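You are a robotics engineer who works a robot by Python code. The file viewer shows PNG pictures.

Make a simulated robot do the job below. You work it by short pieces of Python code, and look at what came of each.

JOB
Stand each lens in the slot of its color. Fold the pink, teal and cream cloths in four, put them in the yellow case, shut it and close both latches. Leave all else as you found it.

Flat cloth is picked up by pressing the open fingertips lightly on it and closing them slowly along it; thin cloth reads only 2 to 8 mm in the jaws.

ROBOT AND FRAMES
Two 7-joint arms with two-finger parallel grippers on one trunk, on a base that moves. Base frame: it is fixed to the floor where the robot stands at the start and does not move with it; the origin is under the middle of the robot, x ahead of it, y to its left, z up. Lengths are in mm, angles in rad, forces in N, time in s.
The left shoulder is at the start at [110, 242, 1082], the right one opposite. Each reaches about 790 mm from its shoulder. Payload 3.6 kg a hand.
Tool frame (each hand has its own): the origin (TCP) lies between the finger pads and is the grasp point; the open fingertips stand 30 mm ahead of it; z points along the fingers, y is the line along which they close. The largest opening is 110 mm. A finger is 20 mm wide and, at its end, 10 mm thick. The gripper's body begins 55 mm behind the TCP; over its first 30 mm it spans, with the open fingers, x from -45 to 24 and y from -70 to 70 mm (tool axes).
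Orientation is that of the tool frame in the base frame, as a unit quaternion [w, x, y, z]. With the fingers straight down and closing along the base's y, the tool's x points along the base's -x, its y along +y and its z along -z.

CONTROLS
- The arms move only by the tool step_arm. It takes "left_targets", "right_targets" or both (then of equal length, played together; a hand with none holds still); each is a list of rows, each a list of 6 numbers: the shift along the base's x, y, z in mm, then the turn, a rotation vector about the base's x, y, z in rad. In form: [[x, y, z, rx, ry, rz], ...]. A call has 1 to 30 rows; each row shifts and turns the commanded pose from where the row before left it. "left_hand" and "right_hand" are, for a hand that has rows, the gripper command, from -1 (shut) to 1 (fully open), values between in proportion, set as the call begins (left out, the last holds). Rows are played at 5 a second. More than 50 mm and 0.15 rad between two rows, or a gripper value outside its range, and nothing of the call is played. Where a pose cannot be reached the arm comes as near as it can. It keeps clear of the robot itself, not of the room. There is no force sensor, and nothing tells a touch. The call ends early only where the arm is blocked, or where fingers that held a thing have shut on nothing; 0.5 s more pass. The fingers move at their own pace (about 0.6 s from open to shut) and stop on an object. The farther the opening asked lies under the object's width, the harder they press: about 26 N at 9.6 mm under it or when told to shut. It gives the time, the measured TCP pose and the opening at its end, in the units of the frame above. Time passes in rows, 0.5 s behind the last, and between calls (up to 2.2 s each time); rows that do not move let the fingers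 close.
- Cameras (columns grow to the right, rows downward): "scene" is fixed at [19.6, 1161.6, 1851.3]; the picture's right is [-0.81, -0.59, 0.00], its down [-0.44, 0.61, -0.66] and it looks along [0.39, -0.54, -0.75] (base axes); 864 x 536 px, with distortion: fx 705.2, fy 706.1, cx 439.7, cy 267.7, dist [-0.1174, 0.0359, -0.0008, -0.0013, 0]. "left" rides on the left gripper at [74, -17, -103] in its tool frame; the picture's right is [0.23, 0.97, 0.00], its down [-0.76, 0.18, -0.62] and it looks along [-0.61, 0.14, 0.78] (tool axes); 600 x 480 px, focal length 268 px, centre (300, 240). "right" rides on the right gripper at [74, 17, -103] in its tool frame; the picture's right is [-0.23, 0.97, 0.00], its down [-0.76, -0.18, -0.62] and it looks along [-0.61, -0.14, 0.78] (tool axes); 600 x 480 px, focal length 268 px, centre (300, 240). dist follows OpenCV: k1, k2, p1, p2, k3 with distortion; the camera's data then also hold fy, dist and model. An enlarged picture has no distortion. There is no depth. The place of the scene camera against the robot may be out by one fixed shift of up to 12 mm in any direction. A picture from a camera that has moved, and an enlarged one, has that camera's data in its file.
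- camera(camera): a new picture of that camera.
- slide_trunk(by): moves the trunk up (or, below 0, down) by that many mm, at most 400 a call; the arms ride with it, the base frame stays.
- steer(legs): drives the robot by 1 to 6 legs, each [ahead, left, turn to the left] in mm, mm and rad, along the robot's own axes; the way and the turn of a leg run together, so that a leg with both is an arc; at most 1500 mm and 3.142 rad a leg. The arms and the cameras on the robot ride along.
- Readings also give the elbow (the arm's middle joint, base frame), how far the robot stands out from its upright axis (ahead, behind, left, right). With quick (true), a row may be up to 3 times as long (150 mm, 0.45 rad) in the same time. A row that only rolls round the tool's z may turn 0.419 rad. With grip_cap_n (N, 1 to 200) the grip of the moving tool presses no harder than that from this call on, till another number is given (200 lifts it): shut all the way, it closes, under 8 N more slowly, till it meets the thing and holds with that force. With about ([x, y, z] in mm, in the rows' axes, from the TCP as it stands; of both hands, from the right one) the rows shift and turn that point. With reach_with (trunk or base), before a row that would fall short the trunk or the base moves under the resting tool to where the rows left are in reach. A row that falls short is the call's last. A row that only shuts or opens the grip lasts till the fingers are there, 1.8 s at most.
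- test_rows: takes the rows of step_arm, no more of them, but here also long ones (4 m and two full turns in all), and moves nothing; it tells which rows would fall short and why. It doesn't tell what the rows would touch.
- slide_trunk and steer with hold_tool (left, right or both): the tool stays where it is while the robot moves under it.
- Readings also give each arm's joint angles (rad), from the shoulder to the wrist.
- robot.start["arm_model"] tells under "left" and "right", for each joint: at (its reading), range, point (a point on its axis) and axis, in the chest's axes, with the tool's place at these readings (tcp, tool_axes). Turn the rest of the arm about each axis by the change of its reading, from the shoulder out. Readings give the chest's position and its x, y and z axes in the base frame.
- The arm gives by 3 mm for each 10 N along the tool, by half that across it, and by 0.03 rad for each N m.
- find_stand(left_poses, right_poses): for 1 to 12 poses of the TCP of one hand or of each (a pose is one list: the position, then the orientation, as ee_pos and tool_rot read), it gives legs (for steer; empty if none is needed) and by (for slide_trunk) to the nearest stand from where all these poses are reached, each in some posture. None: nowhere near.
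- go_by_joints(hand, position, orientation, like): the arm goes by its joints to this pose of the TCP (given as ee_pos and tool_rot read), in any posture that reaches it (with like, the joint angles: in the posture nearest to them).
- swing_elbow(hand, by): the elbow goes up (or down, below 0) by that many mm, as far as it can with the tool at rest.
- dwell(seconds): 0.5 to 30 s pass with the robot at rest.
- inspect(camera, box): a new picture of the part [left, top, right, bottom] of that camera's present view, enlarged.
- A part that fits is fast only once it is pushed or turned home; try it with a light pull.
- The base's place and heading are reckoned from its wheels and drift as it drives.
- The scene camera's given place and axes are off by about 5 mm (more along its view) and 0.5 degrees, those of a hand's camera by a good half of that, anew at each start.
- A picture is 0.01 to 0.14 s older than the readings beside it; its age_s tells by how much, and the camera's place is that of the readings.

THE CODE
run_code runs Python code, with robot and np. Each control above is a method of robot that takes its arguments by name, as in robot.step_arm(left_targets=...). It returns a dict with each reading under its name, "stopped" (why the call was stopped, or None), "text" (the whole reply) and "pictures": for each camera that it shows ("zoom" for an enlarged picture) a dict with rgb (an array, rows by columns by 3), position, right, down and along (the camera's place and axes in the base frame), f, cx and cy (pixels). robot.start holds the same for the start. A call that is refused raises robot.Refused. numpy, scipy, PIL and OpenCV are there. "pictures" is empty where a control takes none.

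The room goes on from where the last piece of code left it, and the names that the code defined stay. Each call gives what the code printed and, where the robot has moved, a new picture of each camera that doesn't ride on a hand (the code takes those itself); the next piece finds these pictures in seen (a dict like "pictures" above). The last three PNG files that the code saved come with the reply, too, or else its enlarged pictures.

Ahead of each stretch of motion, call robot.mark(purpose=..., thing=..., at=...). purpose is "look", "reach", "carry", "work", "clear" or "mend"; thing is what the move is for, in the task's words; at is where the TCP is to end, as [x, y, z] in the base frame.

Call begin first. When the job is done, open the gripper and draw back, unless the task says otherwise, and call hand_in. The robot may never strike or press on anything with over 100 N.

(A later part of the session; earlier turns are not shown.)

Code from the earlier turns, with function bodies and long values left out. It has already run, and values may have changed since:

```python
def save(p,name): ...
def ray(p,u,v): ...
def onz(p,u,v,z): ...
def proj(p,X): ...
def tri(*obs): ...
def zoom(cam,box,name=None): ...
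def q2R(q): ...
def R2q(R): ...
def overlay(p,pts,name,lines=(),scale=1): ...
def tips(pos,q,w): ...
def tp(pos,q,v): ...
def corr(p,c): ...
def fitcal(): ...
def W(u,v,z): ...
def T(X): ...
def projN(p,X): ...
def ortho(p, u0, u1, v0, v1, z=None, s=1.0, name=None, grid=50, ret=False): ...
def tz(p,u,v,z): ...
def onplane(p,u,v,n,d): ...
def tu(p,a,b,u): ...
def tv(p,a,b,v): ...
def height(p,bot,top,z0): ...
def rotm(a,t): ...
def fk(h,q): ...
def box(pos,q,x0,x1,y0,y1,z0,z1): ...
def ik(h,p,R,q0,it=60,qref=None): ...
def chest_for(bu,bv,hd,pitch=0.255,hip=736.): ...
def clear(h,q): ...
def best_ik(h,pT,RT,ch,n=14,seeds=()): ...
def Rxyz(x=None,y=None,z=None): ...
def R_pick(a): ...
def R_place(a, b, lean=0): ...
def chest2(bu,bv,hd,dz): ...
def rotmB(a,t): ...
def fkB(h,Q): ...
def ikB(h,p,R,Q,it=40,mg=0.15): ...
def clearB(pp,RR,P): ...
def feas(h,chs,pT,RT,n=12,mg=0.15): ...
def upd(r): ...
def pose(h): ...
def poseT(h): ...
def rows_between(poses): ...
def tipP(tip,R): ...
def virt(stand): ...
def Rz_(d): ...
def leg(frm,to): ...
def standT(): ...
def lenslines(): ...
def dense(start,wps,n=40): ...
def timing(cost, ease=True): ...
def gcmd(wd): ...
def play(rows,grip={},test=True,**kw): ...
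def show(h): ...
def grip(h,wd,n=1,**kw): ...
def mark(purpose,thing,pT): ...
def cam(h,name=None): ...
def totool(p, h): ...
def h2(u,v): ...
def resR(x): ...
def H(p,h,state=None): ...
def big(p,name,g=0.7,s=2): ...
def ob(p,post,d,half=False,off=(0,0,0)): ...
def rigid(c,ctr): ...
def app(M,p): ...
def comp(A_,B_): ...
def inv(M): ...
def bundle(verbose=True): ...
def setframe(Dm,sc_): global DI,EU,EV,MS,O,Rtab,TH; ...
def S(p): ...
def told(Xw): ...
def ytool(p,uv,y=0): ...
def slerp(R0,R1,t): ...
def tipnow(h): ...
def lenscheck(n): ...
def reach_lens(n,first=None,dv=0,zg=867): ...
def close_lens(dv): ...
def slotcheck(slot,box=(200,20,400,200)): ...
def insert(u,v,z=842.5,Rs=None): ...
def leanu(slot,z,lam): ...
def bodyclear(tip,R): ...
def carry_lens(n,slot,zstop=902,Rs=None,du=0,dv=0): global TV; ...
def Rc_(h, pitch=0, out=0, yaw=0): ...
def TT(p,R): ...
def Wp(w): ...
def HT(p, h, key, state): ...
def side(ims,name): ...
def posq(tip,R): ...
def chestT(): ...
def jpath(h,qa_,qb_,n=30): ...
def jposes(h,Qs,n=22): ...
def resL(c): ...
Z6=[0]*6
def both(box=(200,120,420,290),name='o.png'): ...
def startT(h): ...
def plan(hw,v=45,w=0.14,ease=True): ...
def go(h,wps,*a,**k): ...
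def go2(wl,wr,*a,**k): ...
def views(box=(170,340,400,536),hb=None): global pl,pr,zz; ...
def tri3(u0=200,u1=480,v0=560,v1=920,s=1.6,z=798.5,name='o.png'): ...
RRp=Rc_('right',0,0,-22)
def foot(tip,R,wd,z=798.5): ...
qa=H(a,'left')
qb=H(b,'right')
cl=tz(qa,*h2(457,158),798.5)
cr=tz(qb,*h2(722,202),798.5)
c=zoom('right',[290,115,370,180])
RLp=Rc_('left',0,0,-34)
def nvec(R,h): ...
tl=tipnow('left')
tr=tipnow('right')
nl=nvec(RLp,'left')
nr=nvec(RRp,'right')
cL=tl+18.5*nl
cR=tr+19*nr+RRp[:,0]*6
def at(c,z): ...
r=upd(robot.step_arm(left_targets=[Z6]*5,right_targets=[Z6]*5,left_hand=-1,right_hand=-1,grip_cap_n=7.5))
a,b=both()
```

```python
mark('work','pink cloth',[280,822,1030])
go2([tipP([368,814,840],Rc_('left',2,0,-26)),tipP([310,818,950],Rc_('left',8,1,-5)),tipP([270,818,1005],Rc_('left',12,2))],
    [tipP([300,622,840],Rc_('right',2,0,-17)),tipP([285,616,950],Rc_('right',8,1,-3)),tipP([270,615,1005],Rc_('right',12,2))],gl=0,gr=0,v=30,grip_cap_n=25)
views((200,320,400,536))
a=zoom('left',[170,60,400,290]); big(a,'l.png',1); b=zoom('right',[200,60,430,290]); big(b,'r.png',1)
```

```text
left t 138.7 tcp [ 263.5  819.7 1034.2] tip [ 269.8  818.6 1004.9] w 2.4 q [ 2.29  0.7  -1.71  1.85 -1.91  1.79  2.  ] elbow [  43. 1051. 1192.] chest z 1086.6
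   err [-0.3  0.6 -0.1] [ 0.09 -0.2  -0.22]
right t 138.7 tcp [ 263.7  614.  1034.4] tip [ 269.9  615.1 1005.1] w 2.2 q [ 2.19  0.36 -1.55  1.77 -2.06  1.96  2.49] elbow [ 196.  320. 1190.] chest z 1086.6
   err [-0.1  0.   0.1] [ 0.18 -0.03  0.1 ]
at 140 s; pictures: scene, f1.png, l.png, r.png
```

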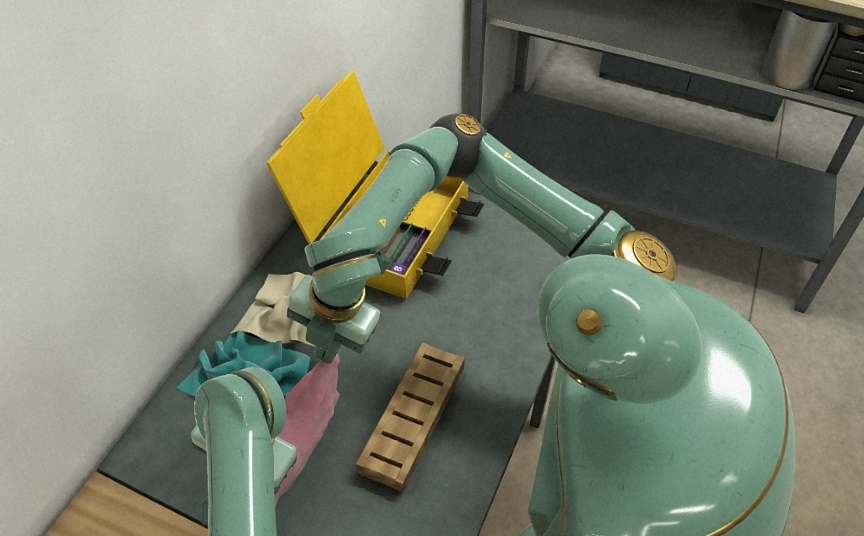

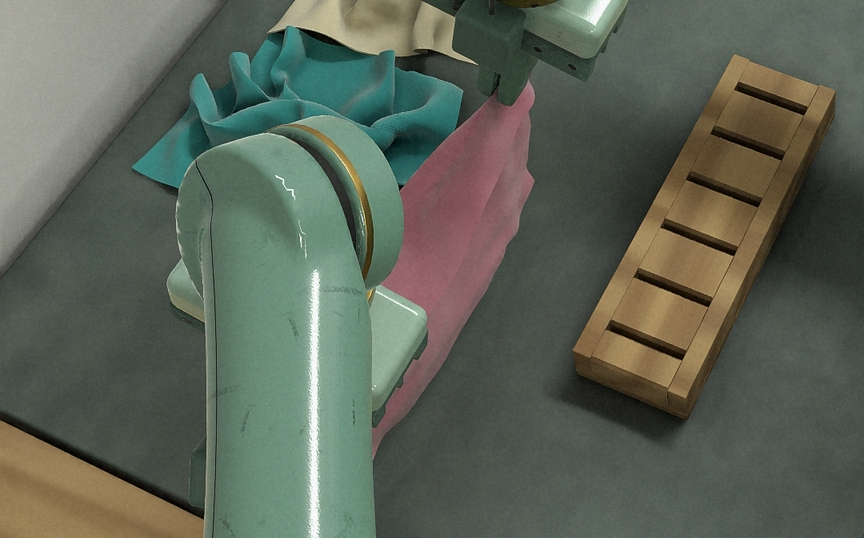

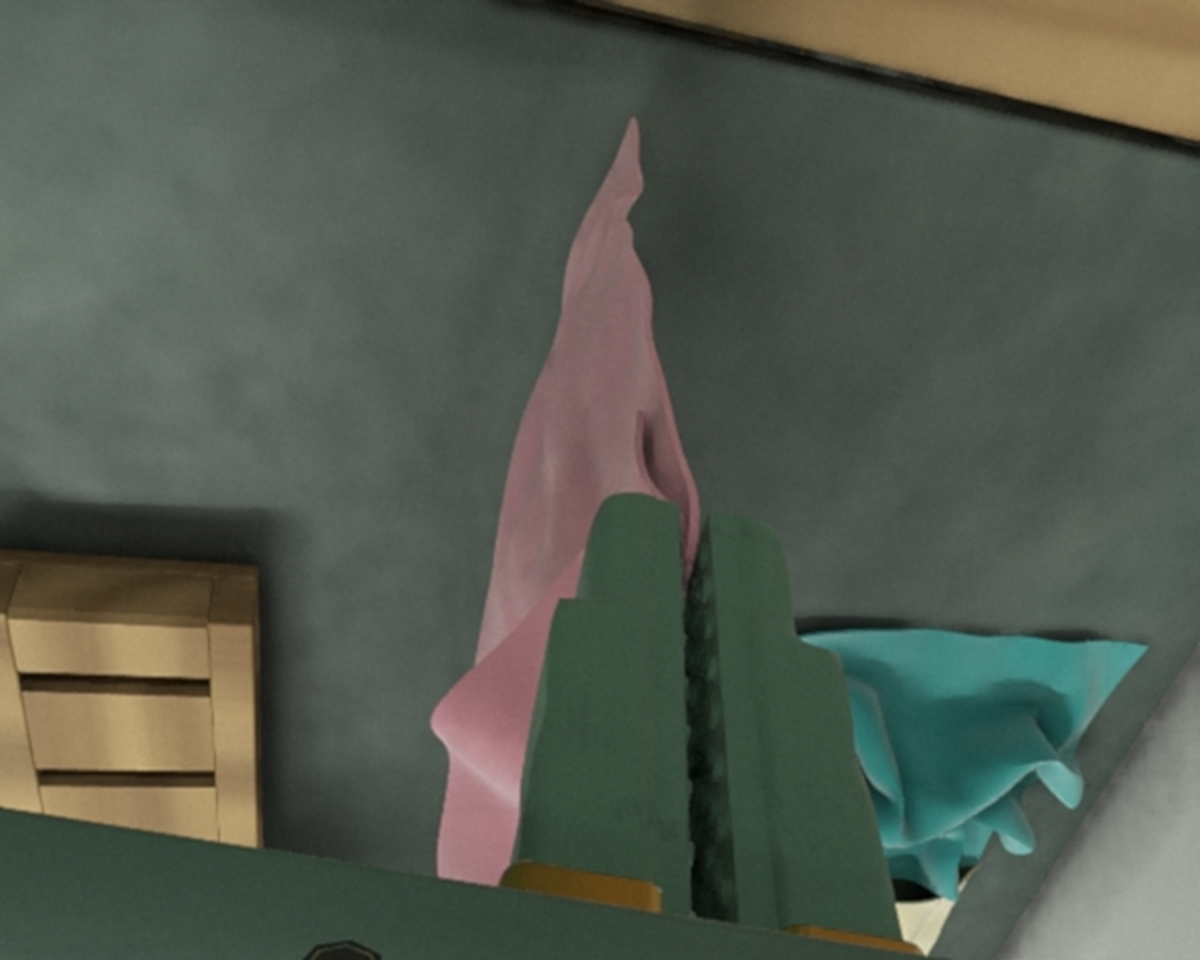

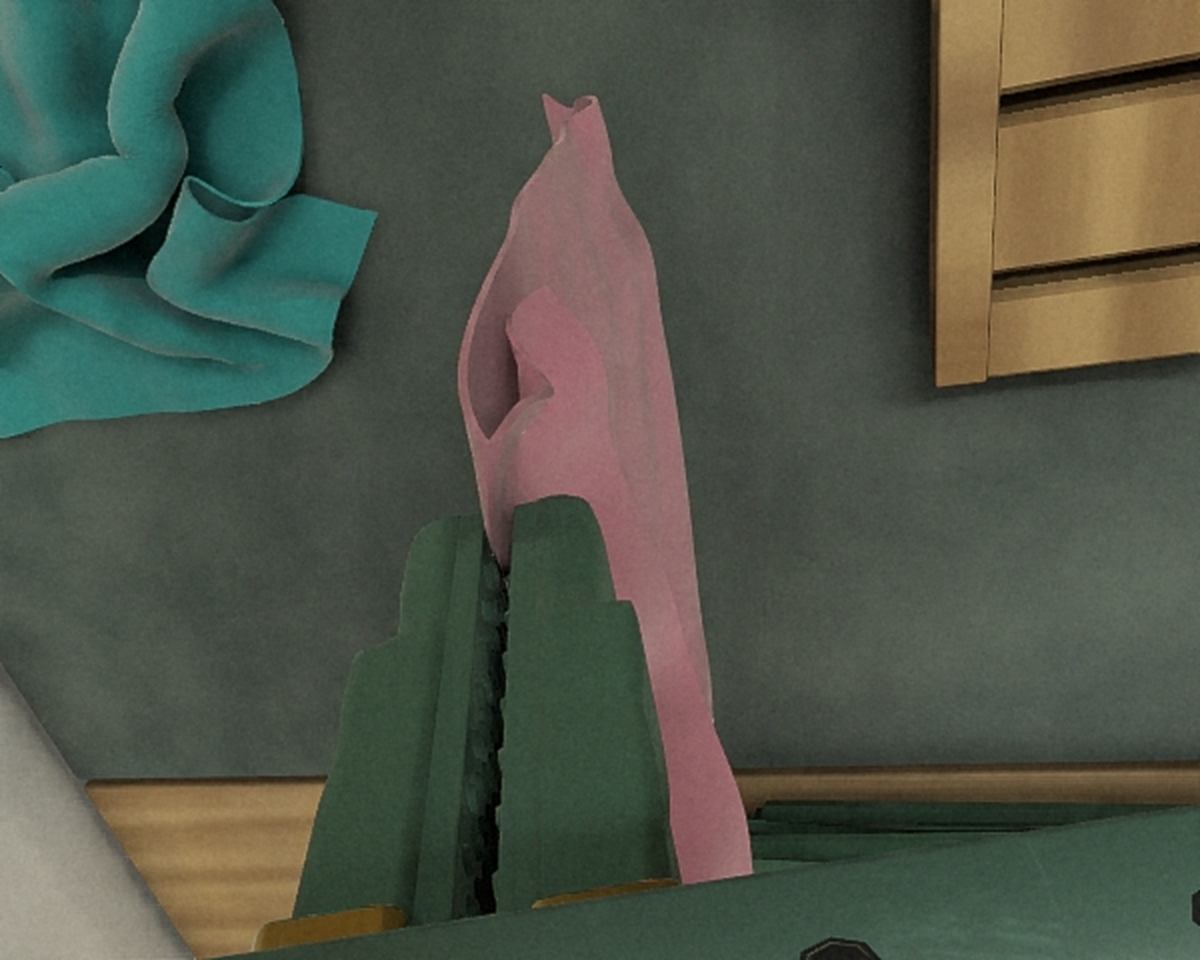

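```python
qa=H(a,'left'); qb=H(b,'right')
for z in (820,835,850): print(z,tz(qa,*h2(633,118),z),tz(qb,*h2(544,94),z))
VL,VR=818,615
def pair(pts,out=0):
    return [tipP([u,VL,z],Rc_('left',p,out)) for u,z,p in pts],[tipP([u,VR,z],Rc_('right',p,out)) for u,z,p in pts]
mark('work','pink cloth',[362,818,880])
go2(*pair([(226,985,9),(240,962,8),(290,922,5),(335,882,2),(368,850,0)]),v=22)
views((200,340,400,536)); tri3(190,420,560,880,s=1.8)
```

```text
820 [294.96 833.07 820.  ] [299.97 596.18 820.  ]
835 [291.55 836.11 835.  ] [296.27 593.4  835.  ]
850 [288.14 839.15 850.  ] [292.57 590.61 850.  ]
left t 142.7 tcp [368.7 817.9 878.7] tip [368.7 817.8 848.7] w 2.4 q [ 1.96  0.36 -1.85  1.19 -1.87  1.67  1.71] elbow [ 123.  967. 1113.] chest z 1086.5
   err [ 0.7 -0.1 -1.3] [-0.16  0.02 -0.03]
right t 142.7 tcp [368.2 616.  879.3] tip [368.2 615.8 849.3] w 2.2 q [ 1.88  0.21 -1.7   1.21 -2.04  1.78  2.14] elbow [ 218.  369. 1094.] chest z 1086.5
   err [ 0.2  1.  -0.7] [-0.25 -0.05  0.22]
at 143 s; pictures: scene, f1.png, o.png
```

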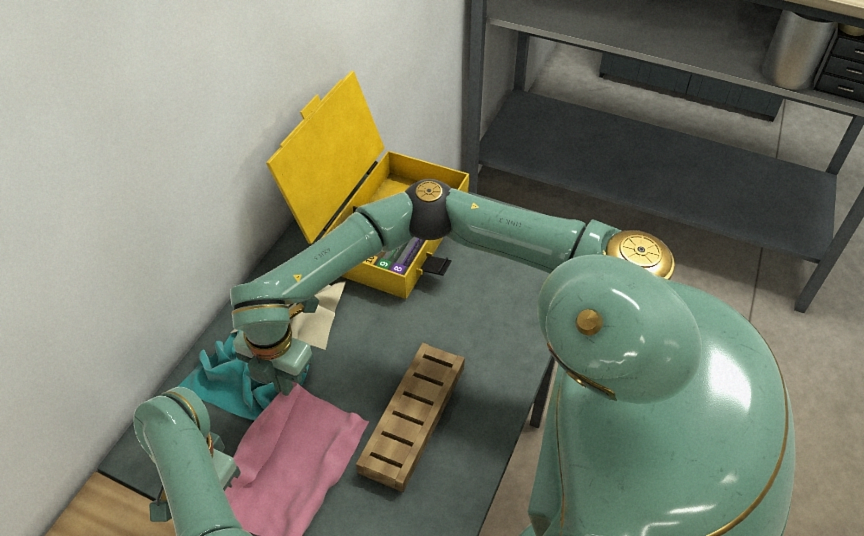

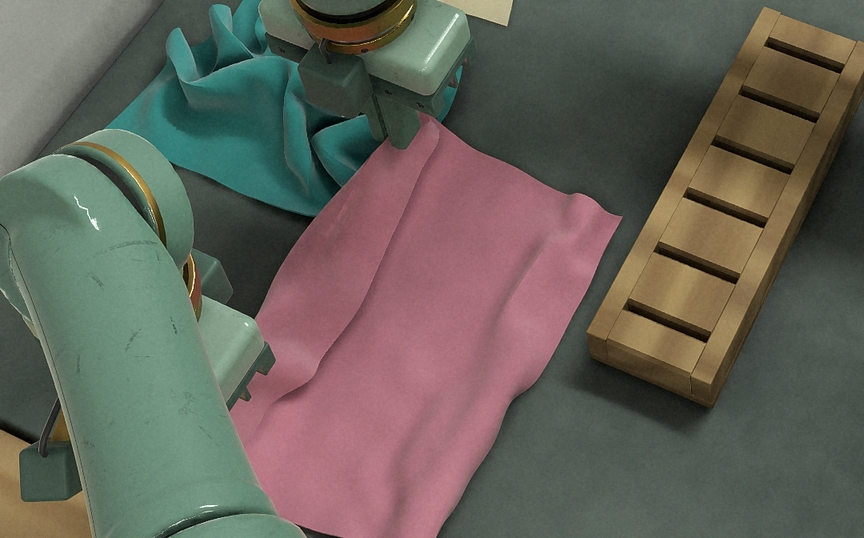

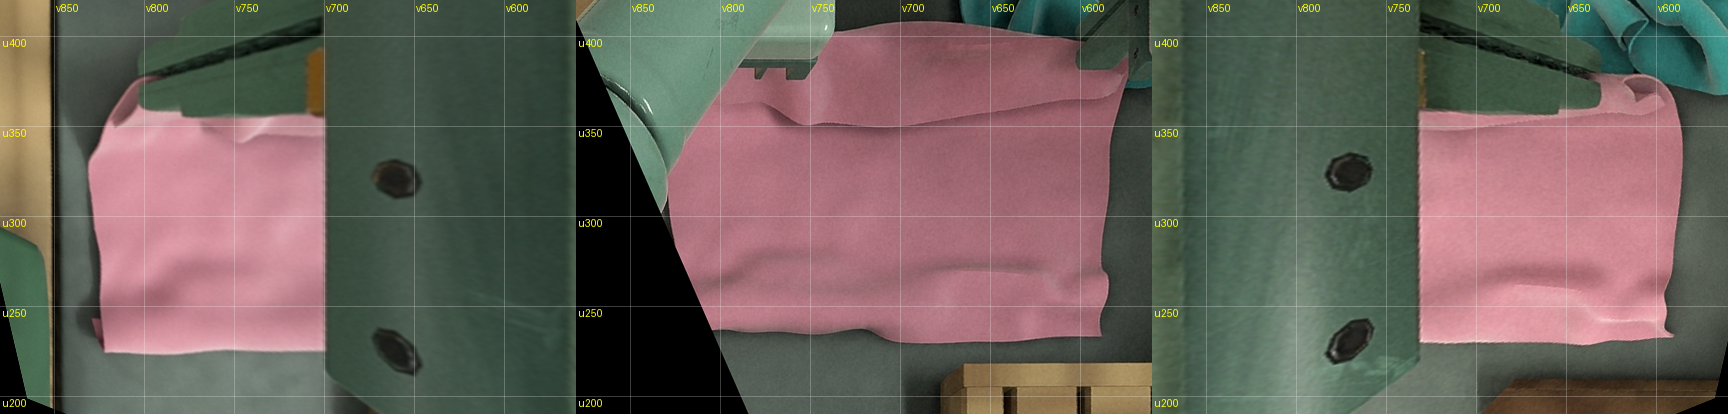

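```python
a=zoom('left',[0,80,200,260]); big(a,'l.png',1); b=zoom('right',[400,110,600,270]); big(b,'r.png',1)
zoom('scene',[270,400,380,536],'f1.png')
```

```text
at 143 s; pictures: l.png, r.png, f1.png
```

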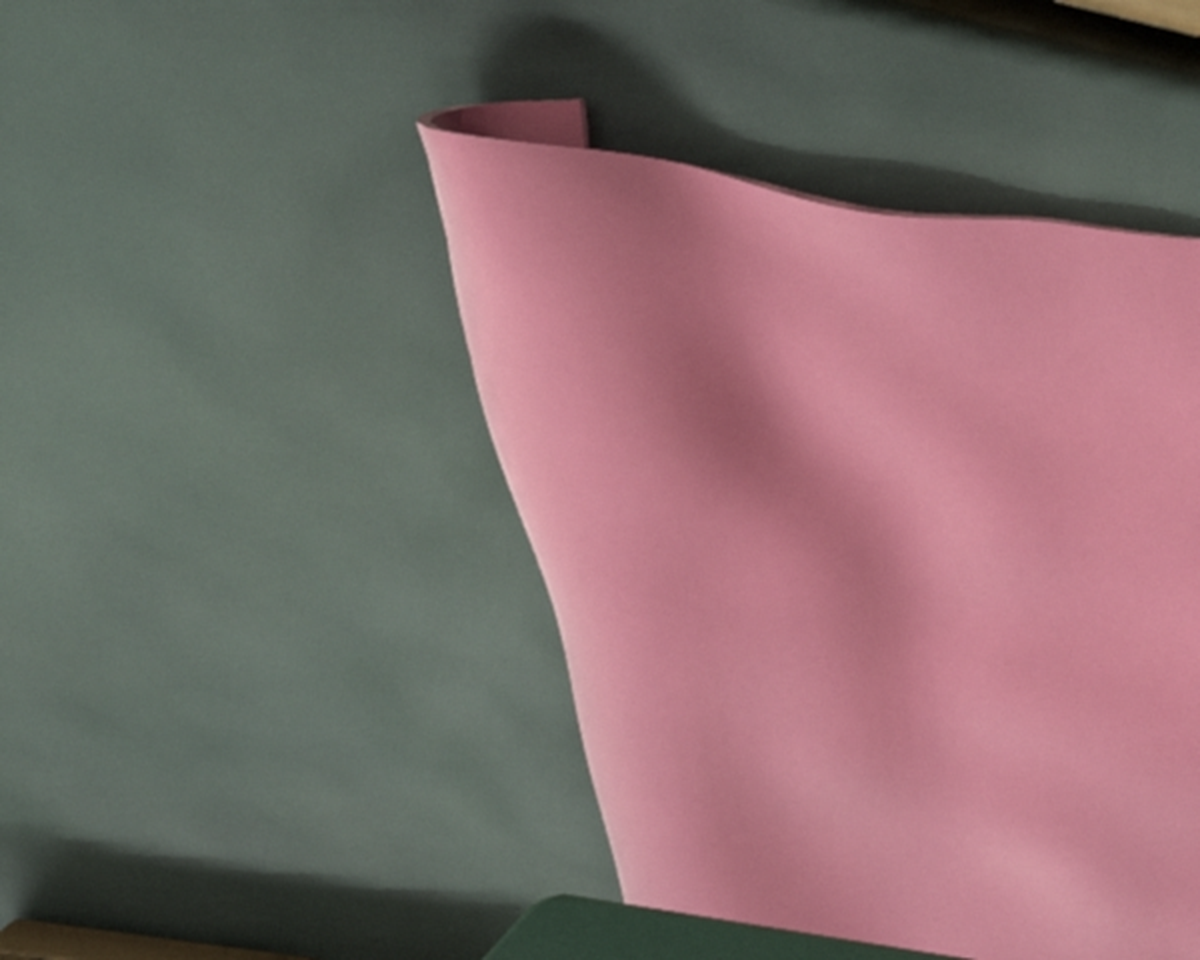

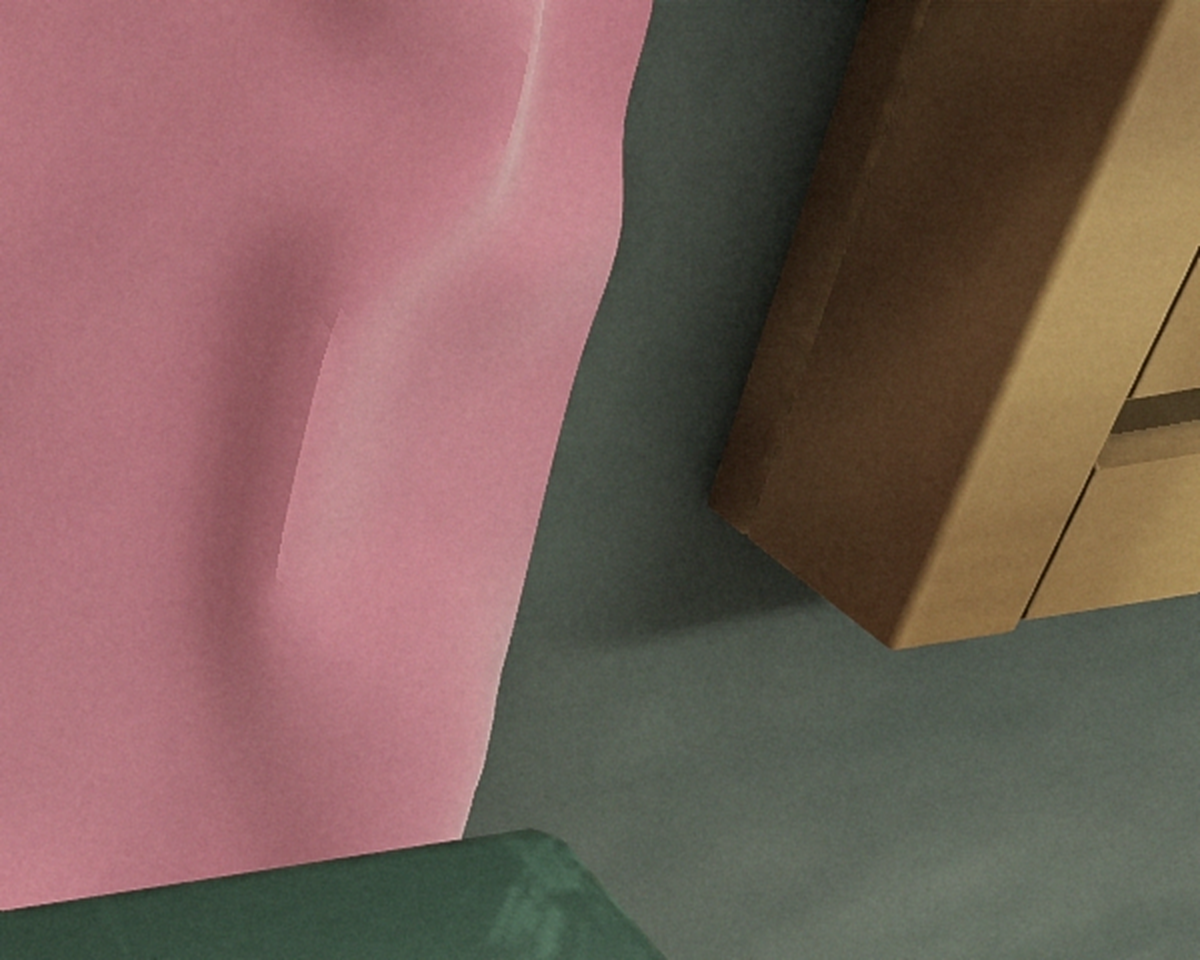

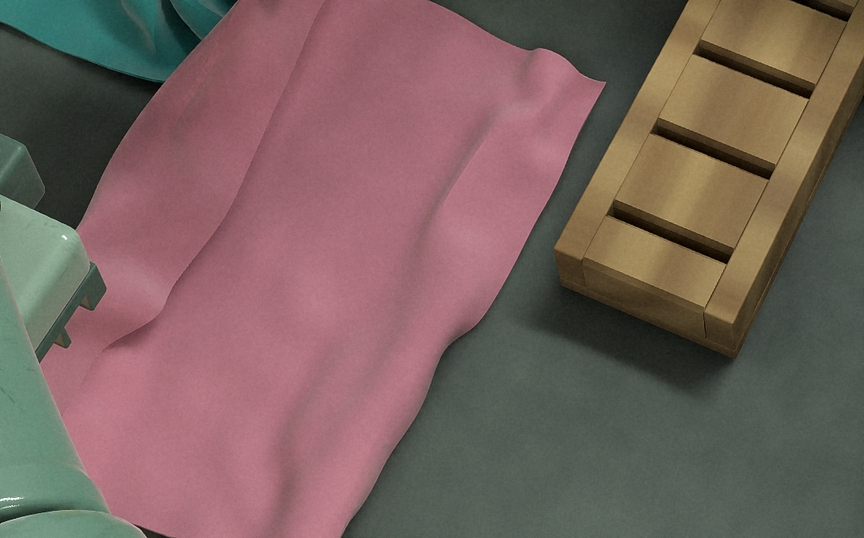

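```python
mark('work','pink cloth',[417,815,875])
go2([tipP([417,816,845],Rc_('left',0,0))],[tipP([396,616,849],Rc_('right',0,0))],v=18)
views((200,340,400,536)); tri3(190,450,560,880,s=1.8)
a=zoom('left',[0,40,250,260]); big(a,'l.png',1)
```

```text
left t 144.1 tcp [417.6 815.9 874.3] tip [417.6 815.8 844.3] w 2.4 q [ 1.9   0.17 -1.87  0.76 -1.83  1.72  1.47] elbow [ 144.  909. 1097.] chest z 1086.5
   err [ 0.6 -0.1 -0.7] [-0.16  0.02 -0.03]
right t 144.1 tcp [395.9 615.9 879.6] tip [395.9 615.8 849.6] w 2.2 q [ 1.88  0.15 -1.72  1.03 -2.02  1.79  2.02] elbow [ 218.  389. 1093.] chest z 1086.5
   err [-0.1 -0.1  0.6] [-0.18 -0.14  0.22]
at 144 s; pictures: scene, f1.png, o.png, l.png
```

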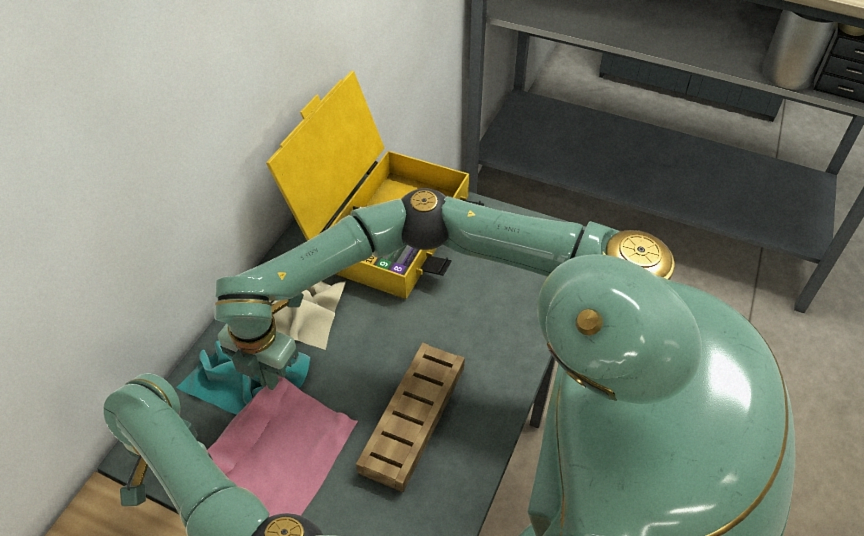

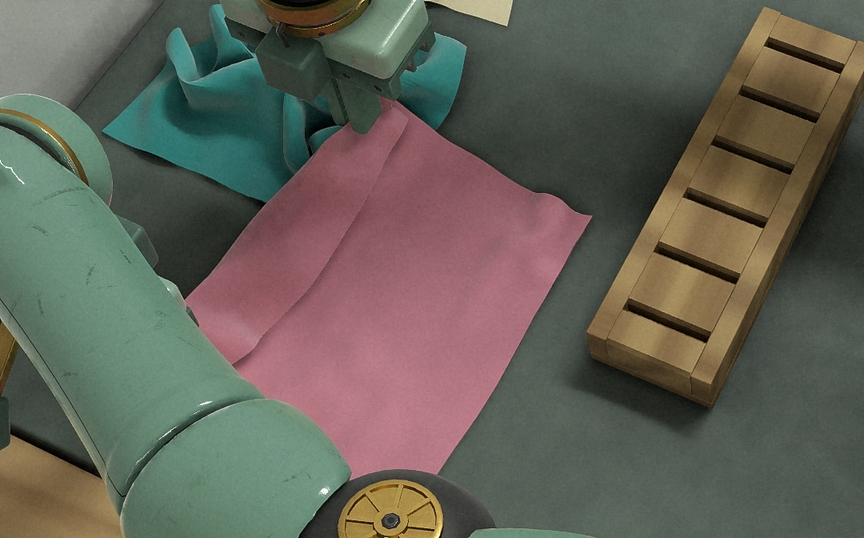

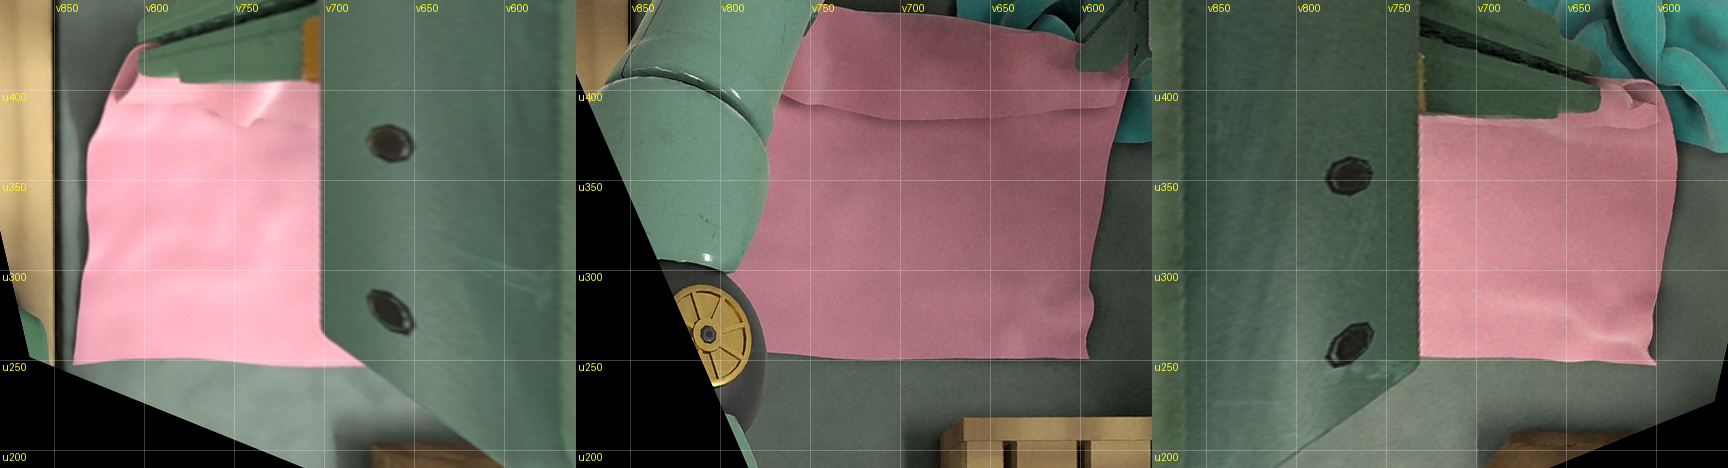

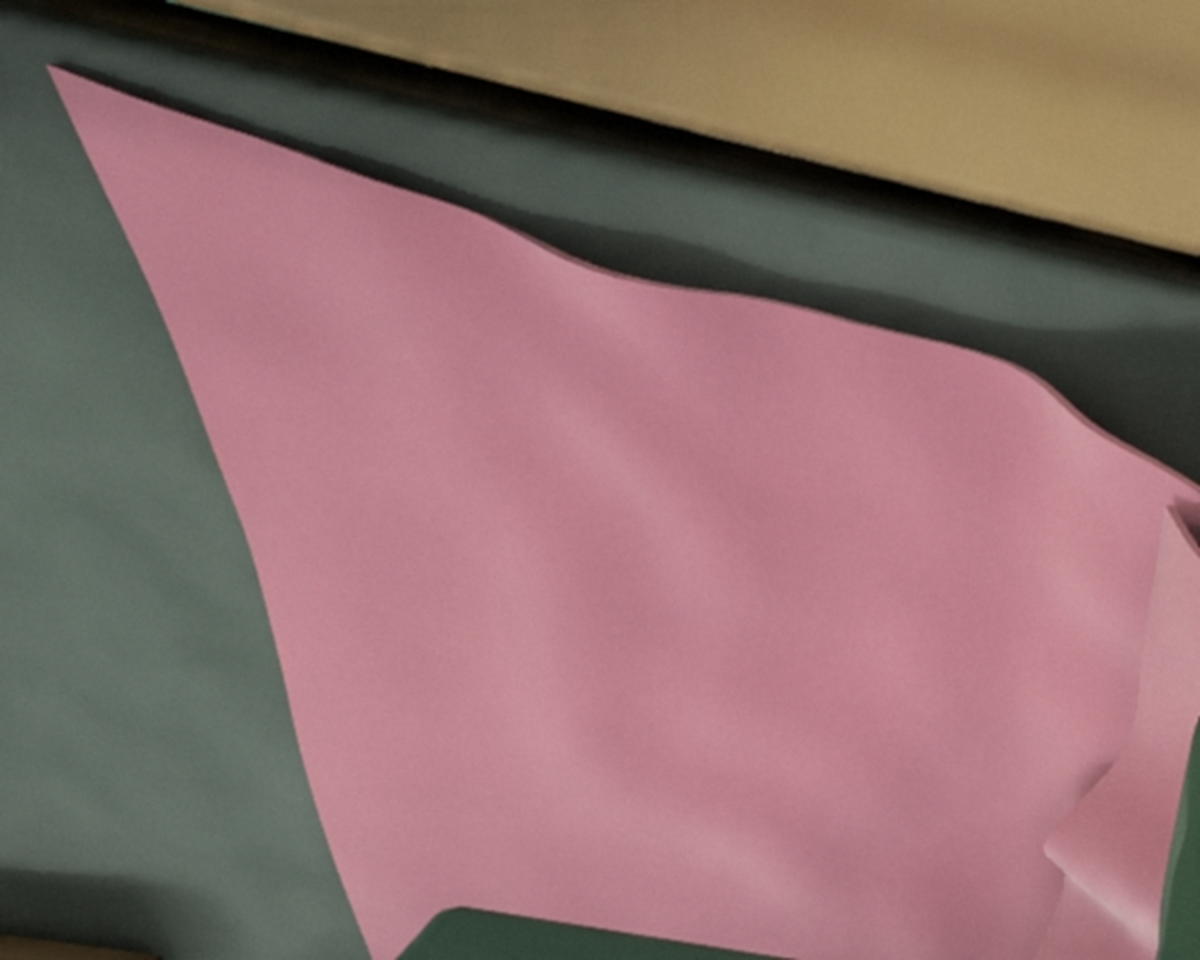

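```python
def two(lp,rp): return [tipP([u,v,z],Rc_('left',p,0)) for u,v,z,p in lp],[tipP([u,v,z],Rc_('right',p,0)) for u,v,z,p in rp]
mark('work','pink cloth',[310,827,838])
go2(*two([(380,819,862,-4),(330,825,858,-14),(294,827,844,-22),(300,827,822,-16),(309,827,808,-3)],
         [(372,618,860,-4),(332,621,856,-14),(303,622,843,-22),(309,622,822,-16),(318,622,808,-3)]),v=20)
views((200,340,400,536)); tri3(190,450,560,880,s=1.8)
a=zoom('left',[100,80,400,290]); big(a,'l.png',1); b=zoom('right',[200,80,500,290]); big(b,'r.png',1)
```

```text
left t 146.9 tcp [310.6 827.  837.7] tip [308.9 827.1 807.7] w 2.4 q [ 1.9   0.51 -1.86  1.46 -1.93  1.64  1.87] elbow [ 104. 1007. 1095.] chest z 1086.5
   err [-0.   0.  -0.3] [0.22 0.24 0.14]
right t 146.9 tcp [319.5 622.2 838.7] tip [317.9 622.3 808.7] w 2.2 q [ 1.79  0.25 -1.7   1.38 -2.06  1.74  2.3 ] elbow [ 218.  358. 1068.] chest z 1086.5
   err [-0.   0.2  0.7] [ 0.12  0.17 -0.27]
at 147 s; pictures: scene, o.png, l.png, r.png
```

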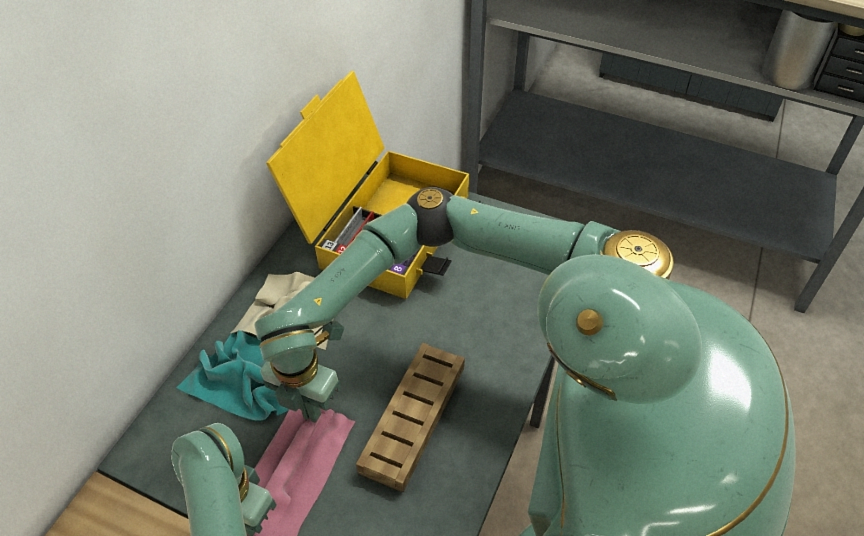

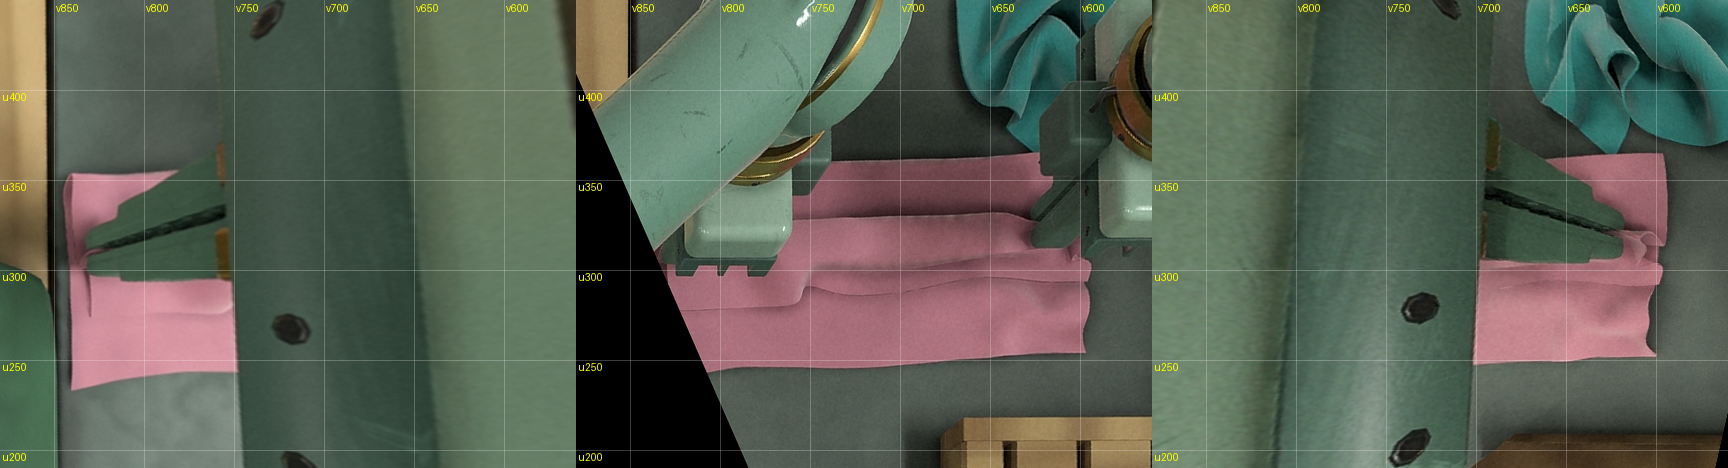

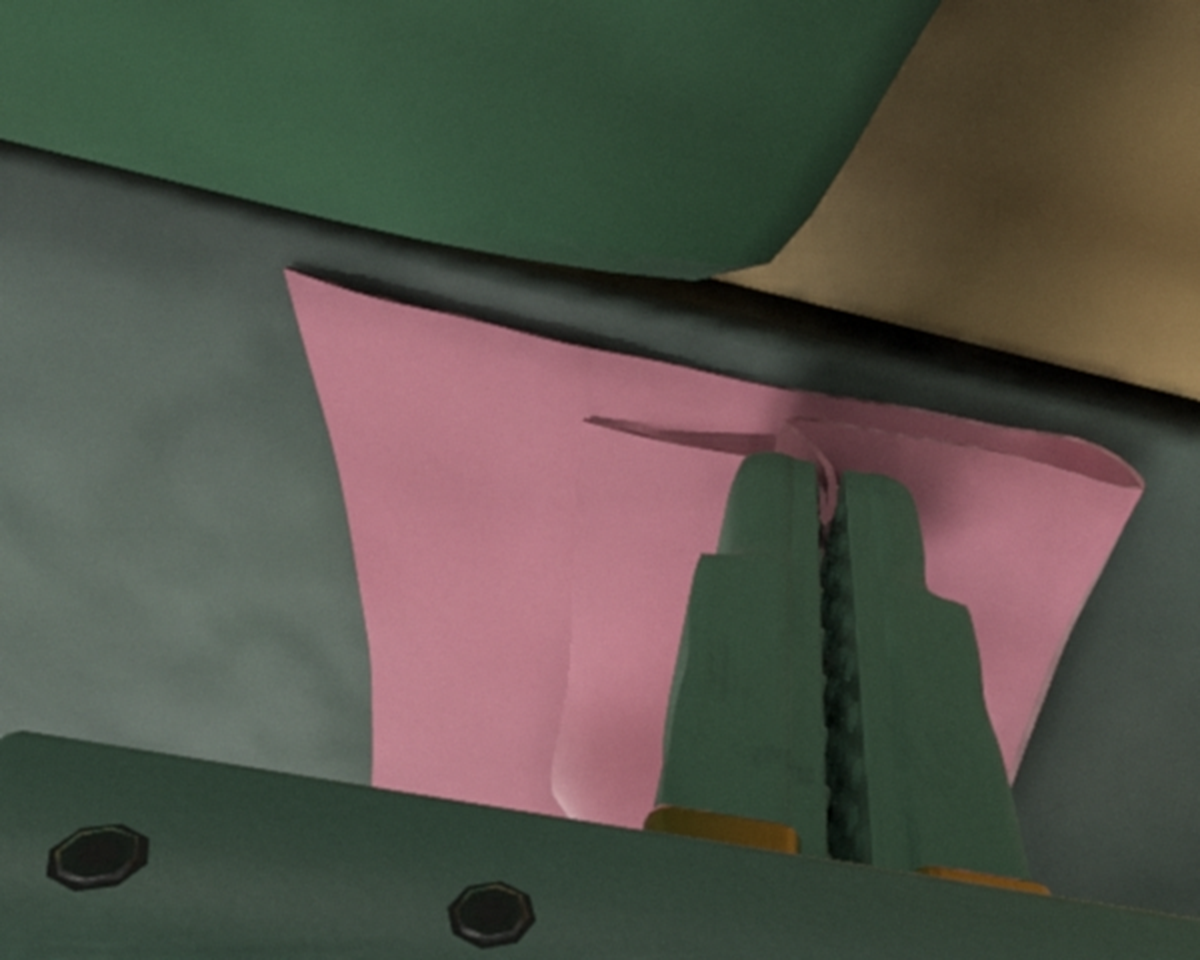

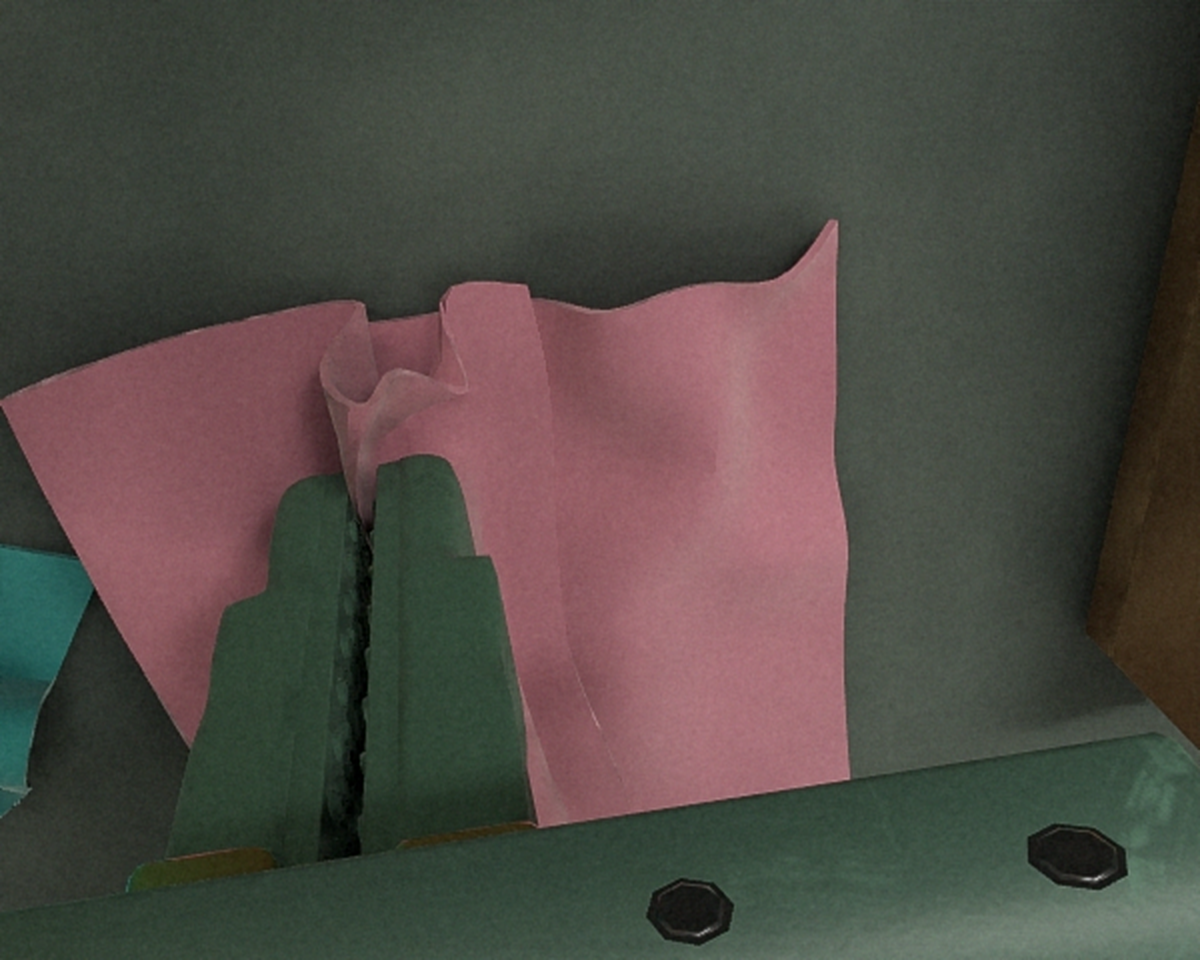

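```python
mark('clear','pink cloth',[292,827,838])
go2(*two([(292,827,808,0)],[(301,622,808,0)]),gl=50,gr=50,v=30,ease=False,grip_cap_n=200)
views((200,340,400,536)); tri3(190,450,560,880,s=1.8)
a=zoom('left',[100,80,400,290]); big(a,'l.png',1); b=zoom('right',[200,80,500,290]); big(b,'r.png',1)
```

```text
left t 147.8 tcp [292.1 826.6 838.6] tip [292.2 826.5 808.6] w 50.0 q [ 1.9   0.58 -1.85  1.62 -1.98  1.58  1.99] elbow [  91. 1026. 1095.] chest z 1086.5
   err [ 0.1 -0.4  0.6] [-0.25 -0.05  0.22]
right t 147.8 tcp [301.2 621.  837.7] tip [301.2 621.  807.7] w 50.5 q [ 1.8   0.28 -1.7   1.52 -2.12  1.72  2.43] elbow [ 218.  346. 1069.] chest z 1086.5
   err [ 0.2 -1.  -0.3] [ 0.16 -0.02 -0.19]
at 148 s; pictures: scene, o.png, l.png, r.png
```

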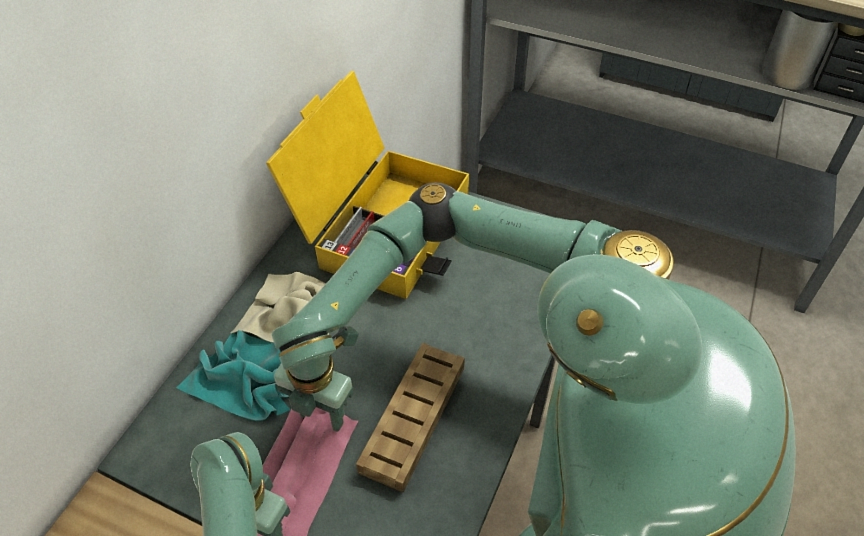

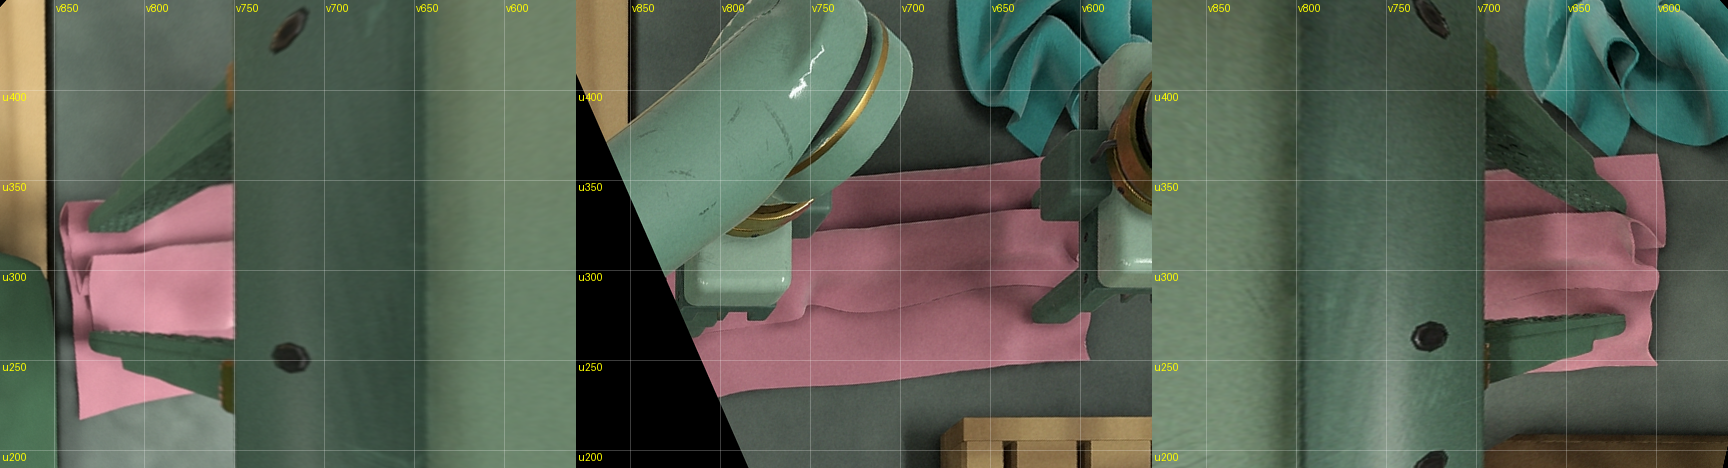

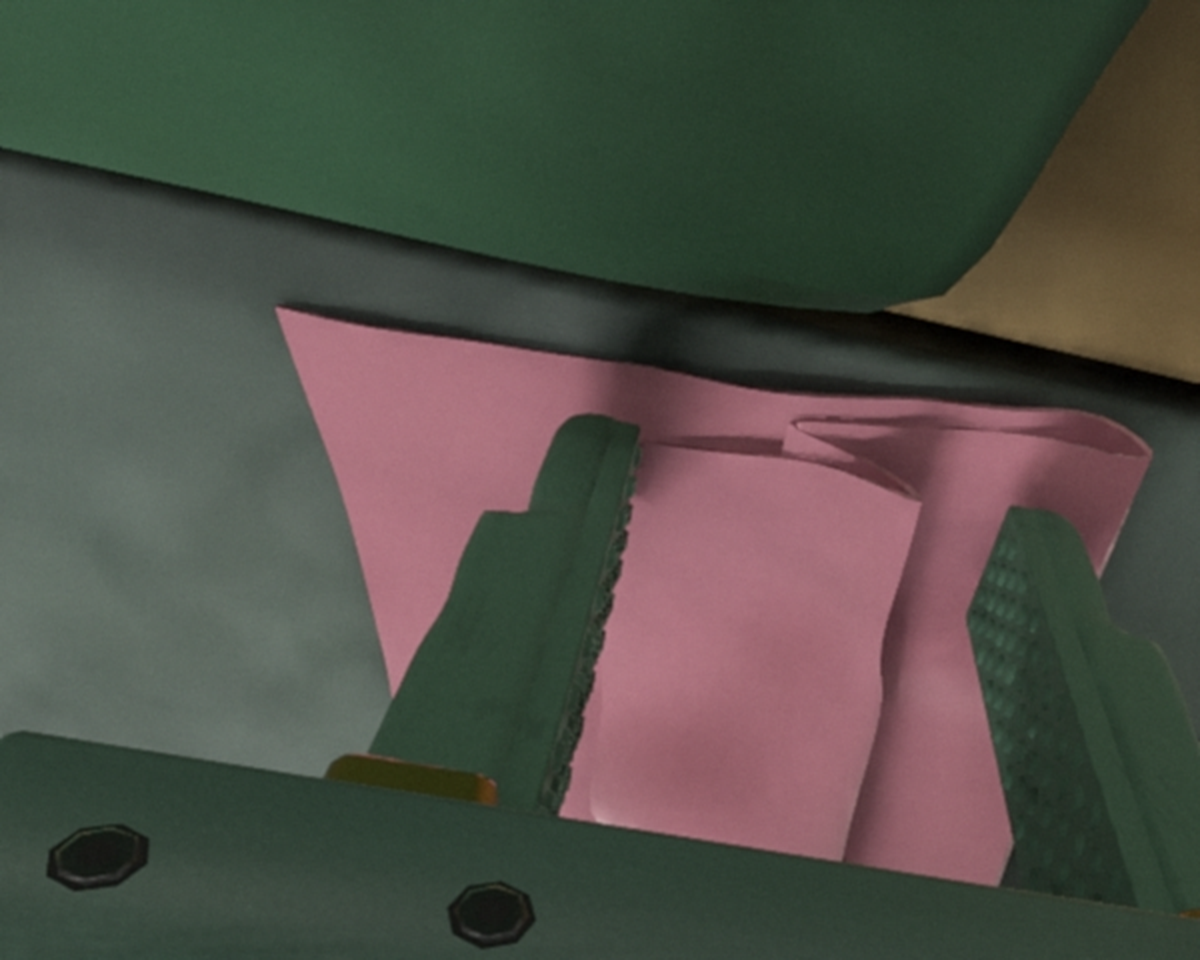

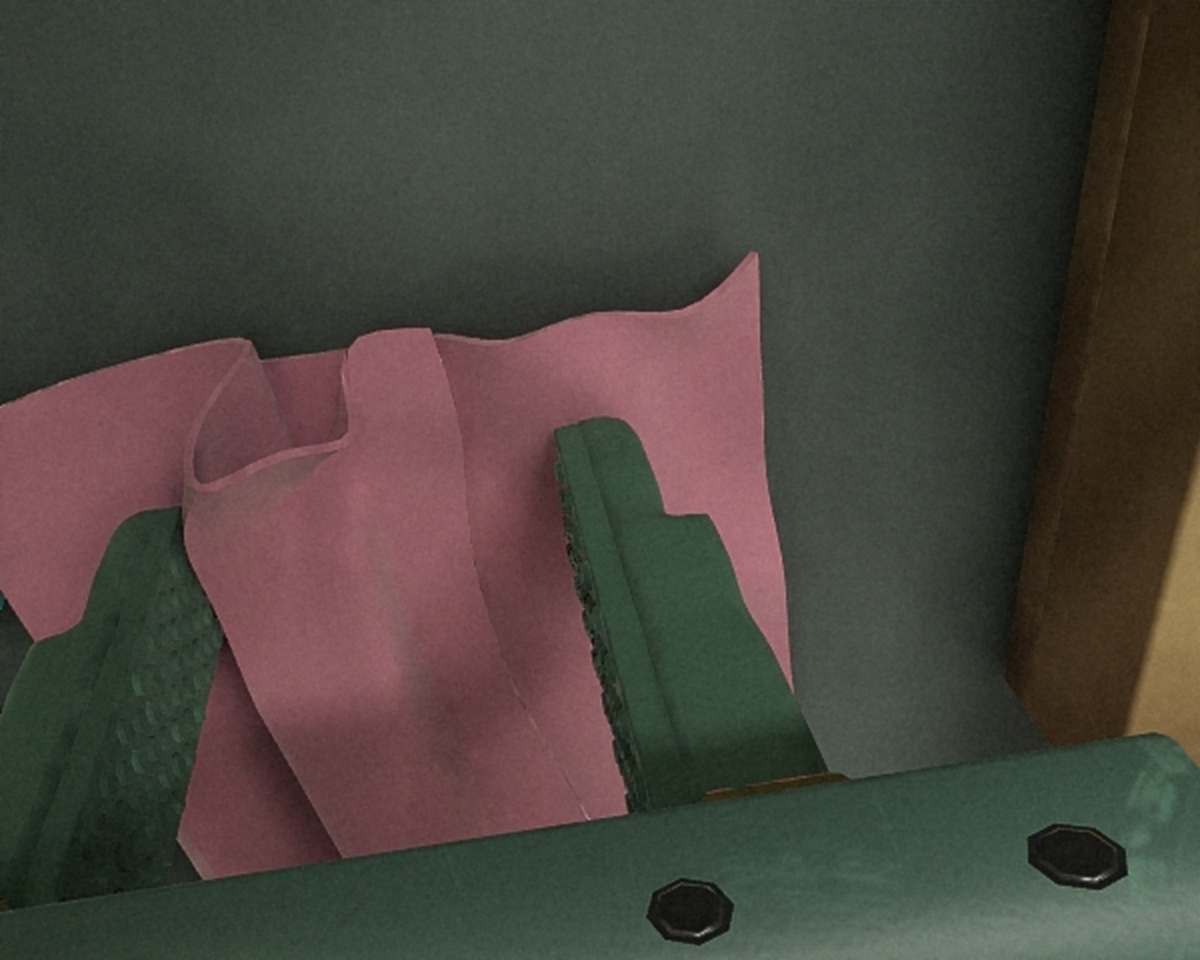

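```python
mark('work','pink cloth',[293,826,829])
go2(*two([(293,826,806,-0.3),(293,826,796.8,-0.3)],[(316,620,807,-0.3),(317,620,797.6,-0.3)]),gl=42,gr=30,v=8)
a,b=both((170,110,440,300),name='f1.png')
go2(*two([(282,826,796.8,-0.3)],[(306,620,797.6,-0.3)]),gl=64,gr=52,v=30,ease=False)
a,b=both((150,100,440,300))
```

```text
left t 148.9 tcp [292.9 826.1 830.1] tip [292.9 826.2 800.1] w 42.1 q [ 1.89  0.57 -1.86  1.6  -1.99  1.57  1.99] elbow [  94. 1023. 1091.] chest z 1086.7
   err [-0.3  0.1  3.3] [ 0.16 -0.32 -0.19]
right t 148.9 tcp [316.7 620.6 829.9] tip [316.6 620.6 799.9] w 30.5 q [ 1.78  0.27 -1.71  1.44 -2.11  1.7   2.37] elbow [ 218.  353. 1064.] chest z 1086.7
   err [-0.5  0.6  2.3] [ 0.09 -0.23  0.22]
left t 149.8 tcp [282.1 825.5 830.2] tip [282.1 825.5 800.2] w 63.7 q [ 1.89  0.59 -1.86  1.66 -2.    1.57  2.02] elbow [  90. 1029. 1091.] chest z 1086.4
   err [-0.  -0.5  3.4] [ 0.09 -0.23 -0.19]
right t 149.8 tcp [306.2 620.8 829.9] tip [306.1 620.8 799.9] w 52.1 q [ 1.78  0.27 -1.71  1.49 -2.12  1.71  2.4 ] elbow [ 218.  349. 1064.] chest z 1086.4
   err [0.1 0.8 2.3] [0.04 0.02 0.22]
at 150 s; pictures: scene, f1.png, o.png
```

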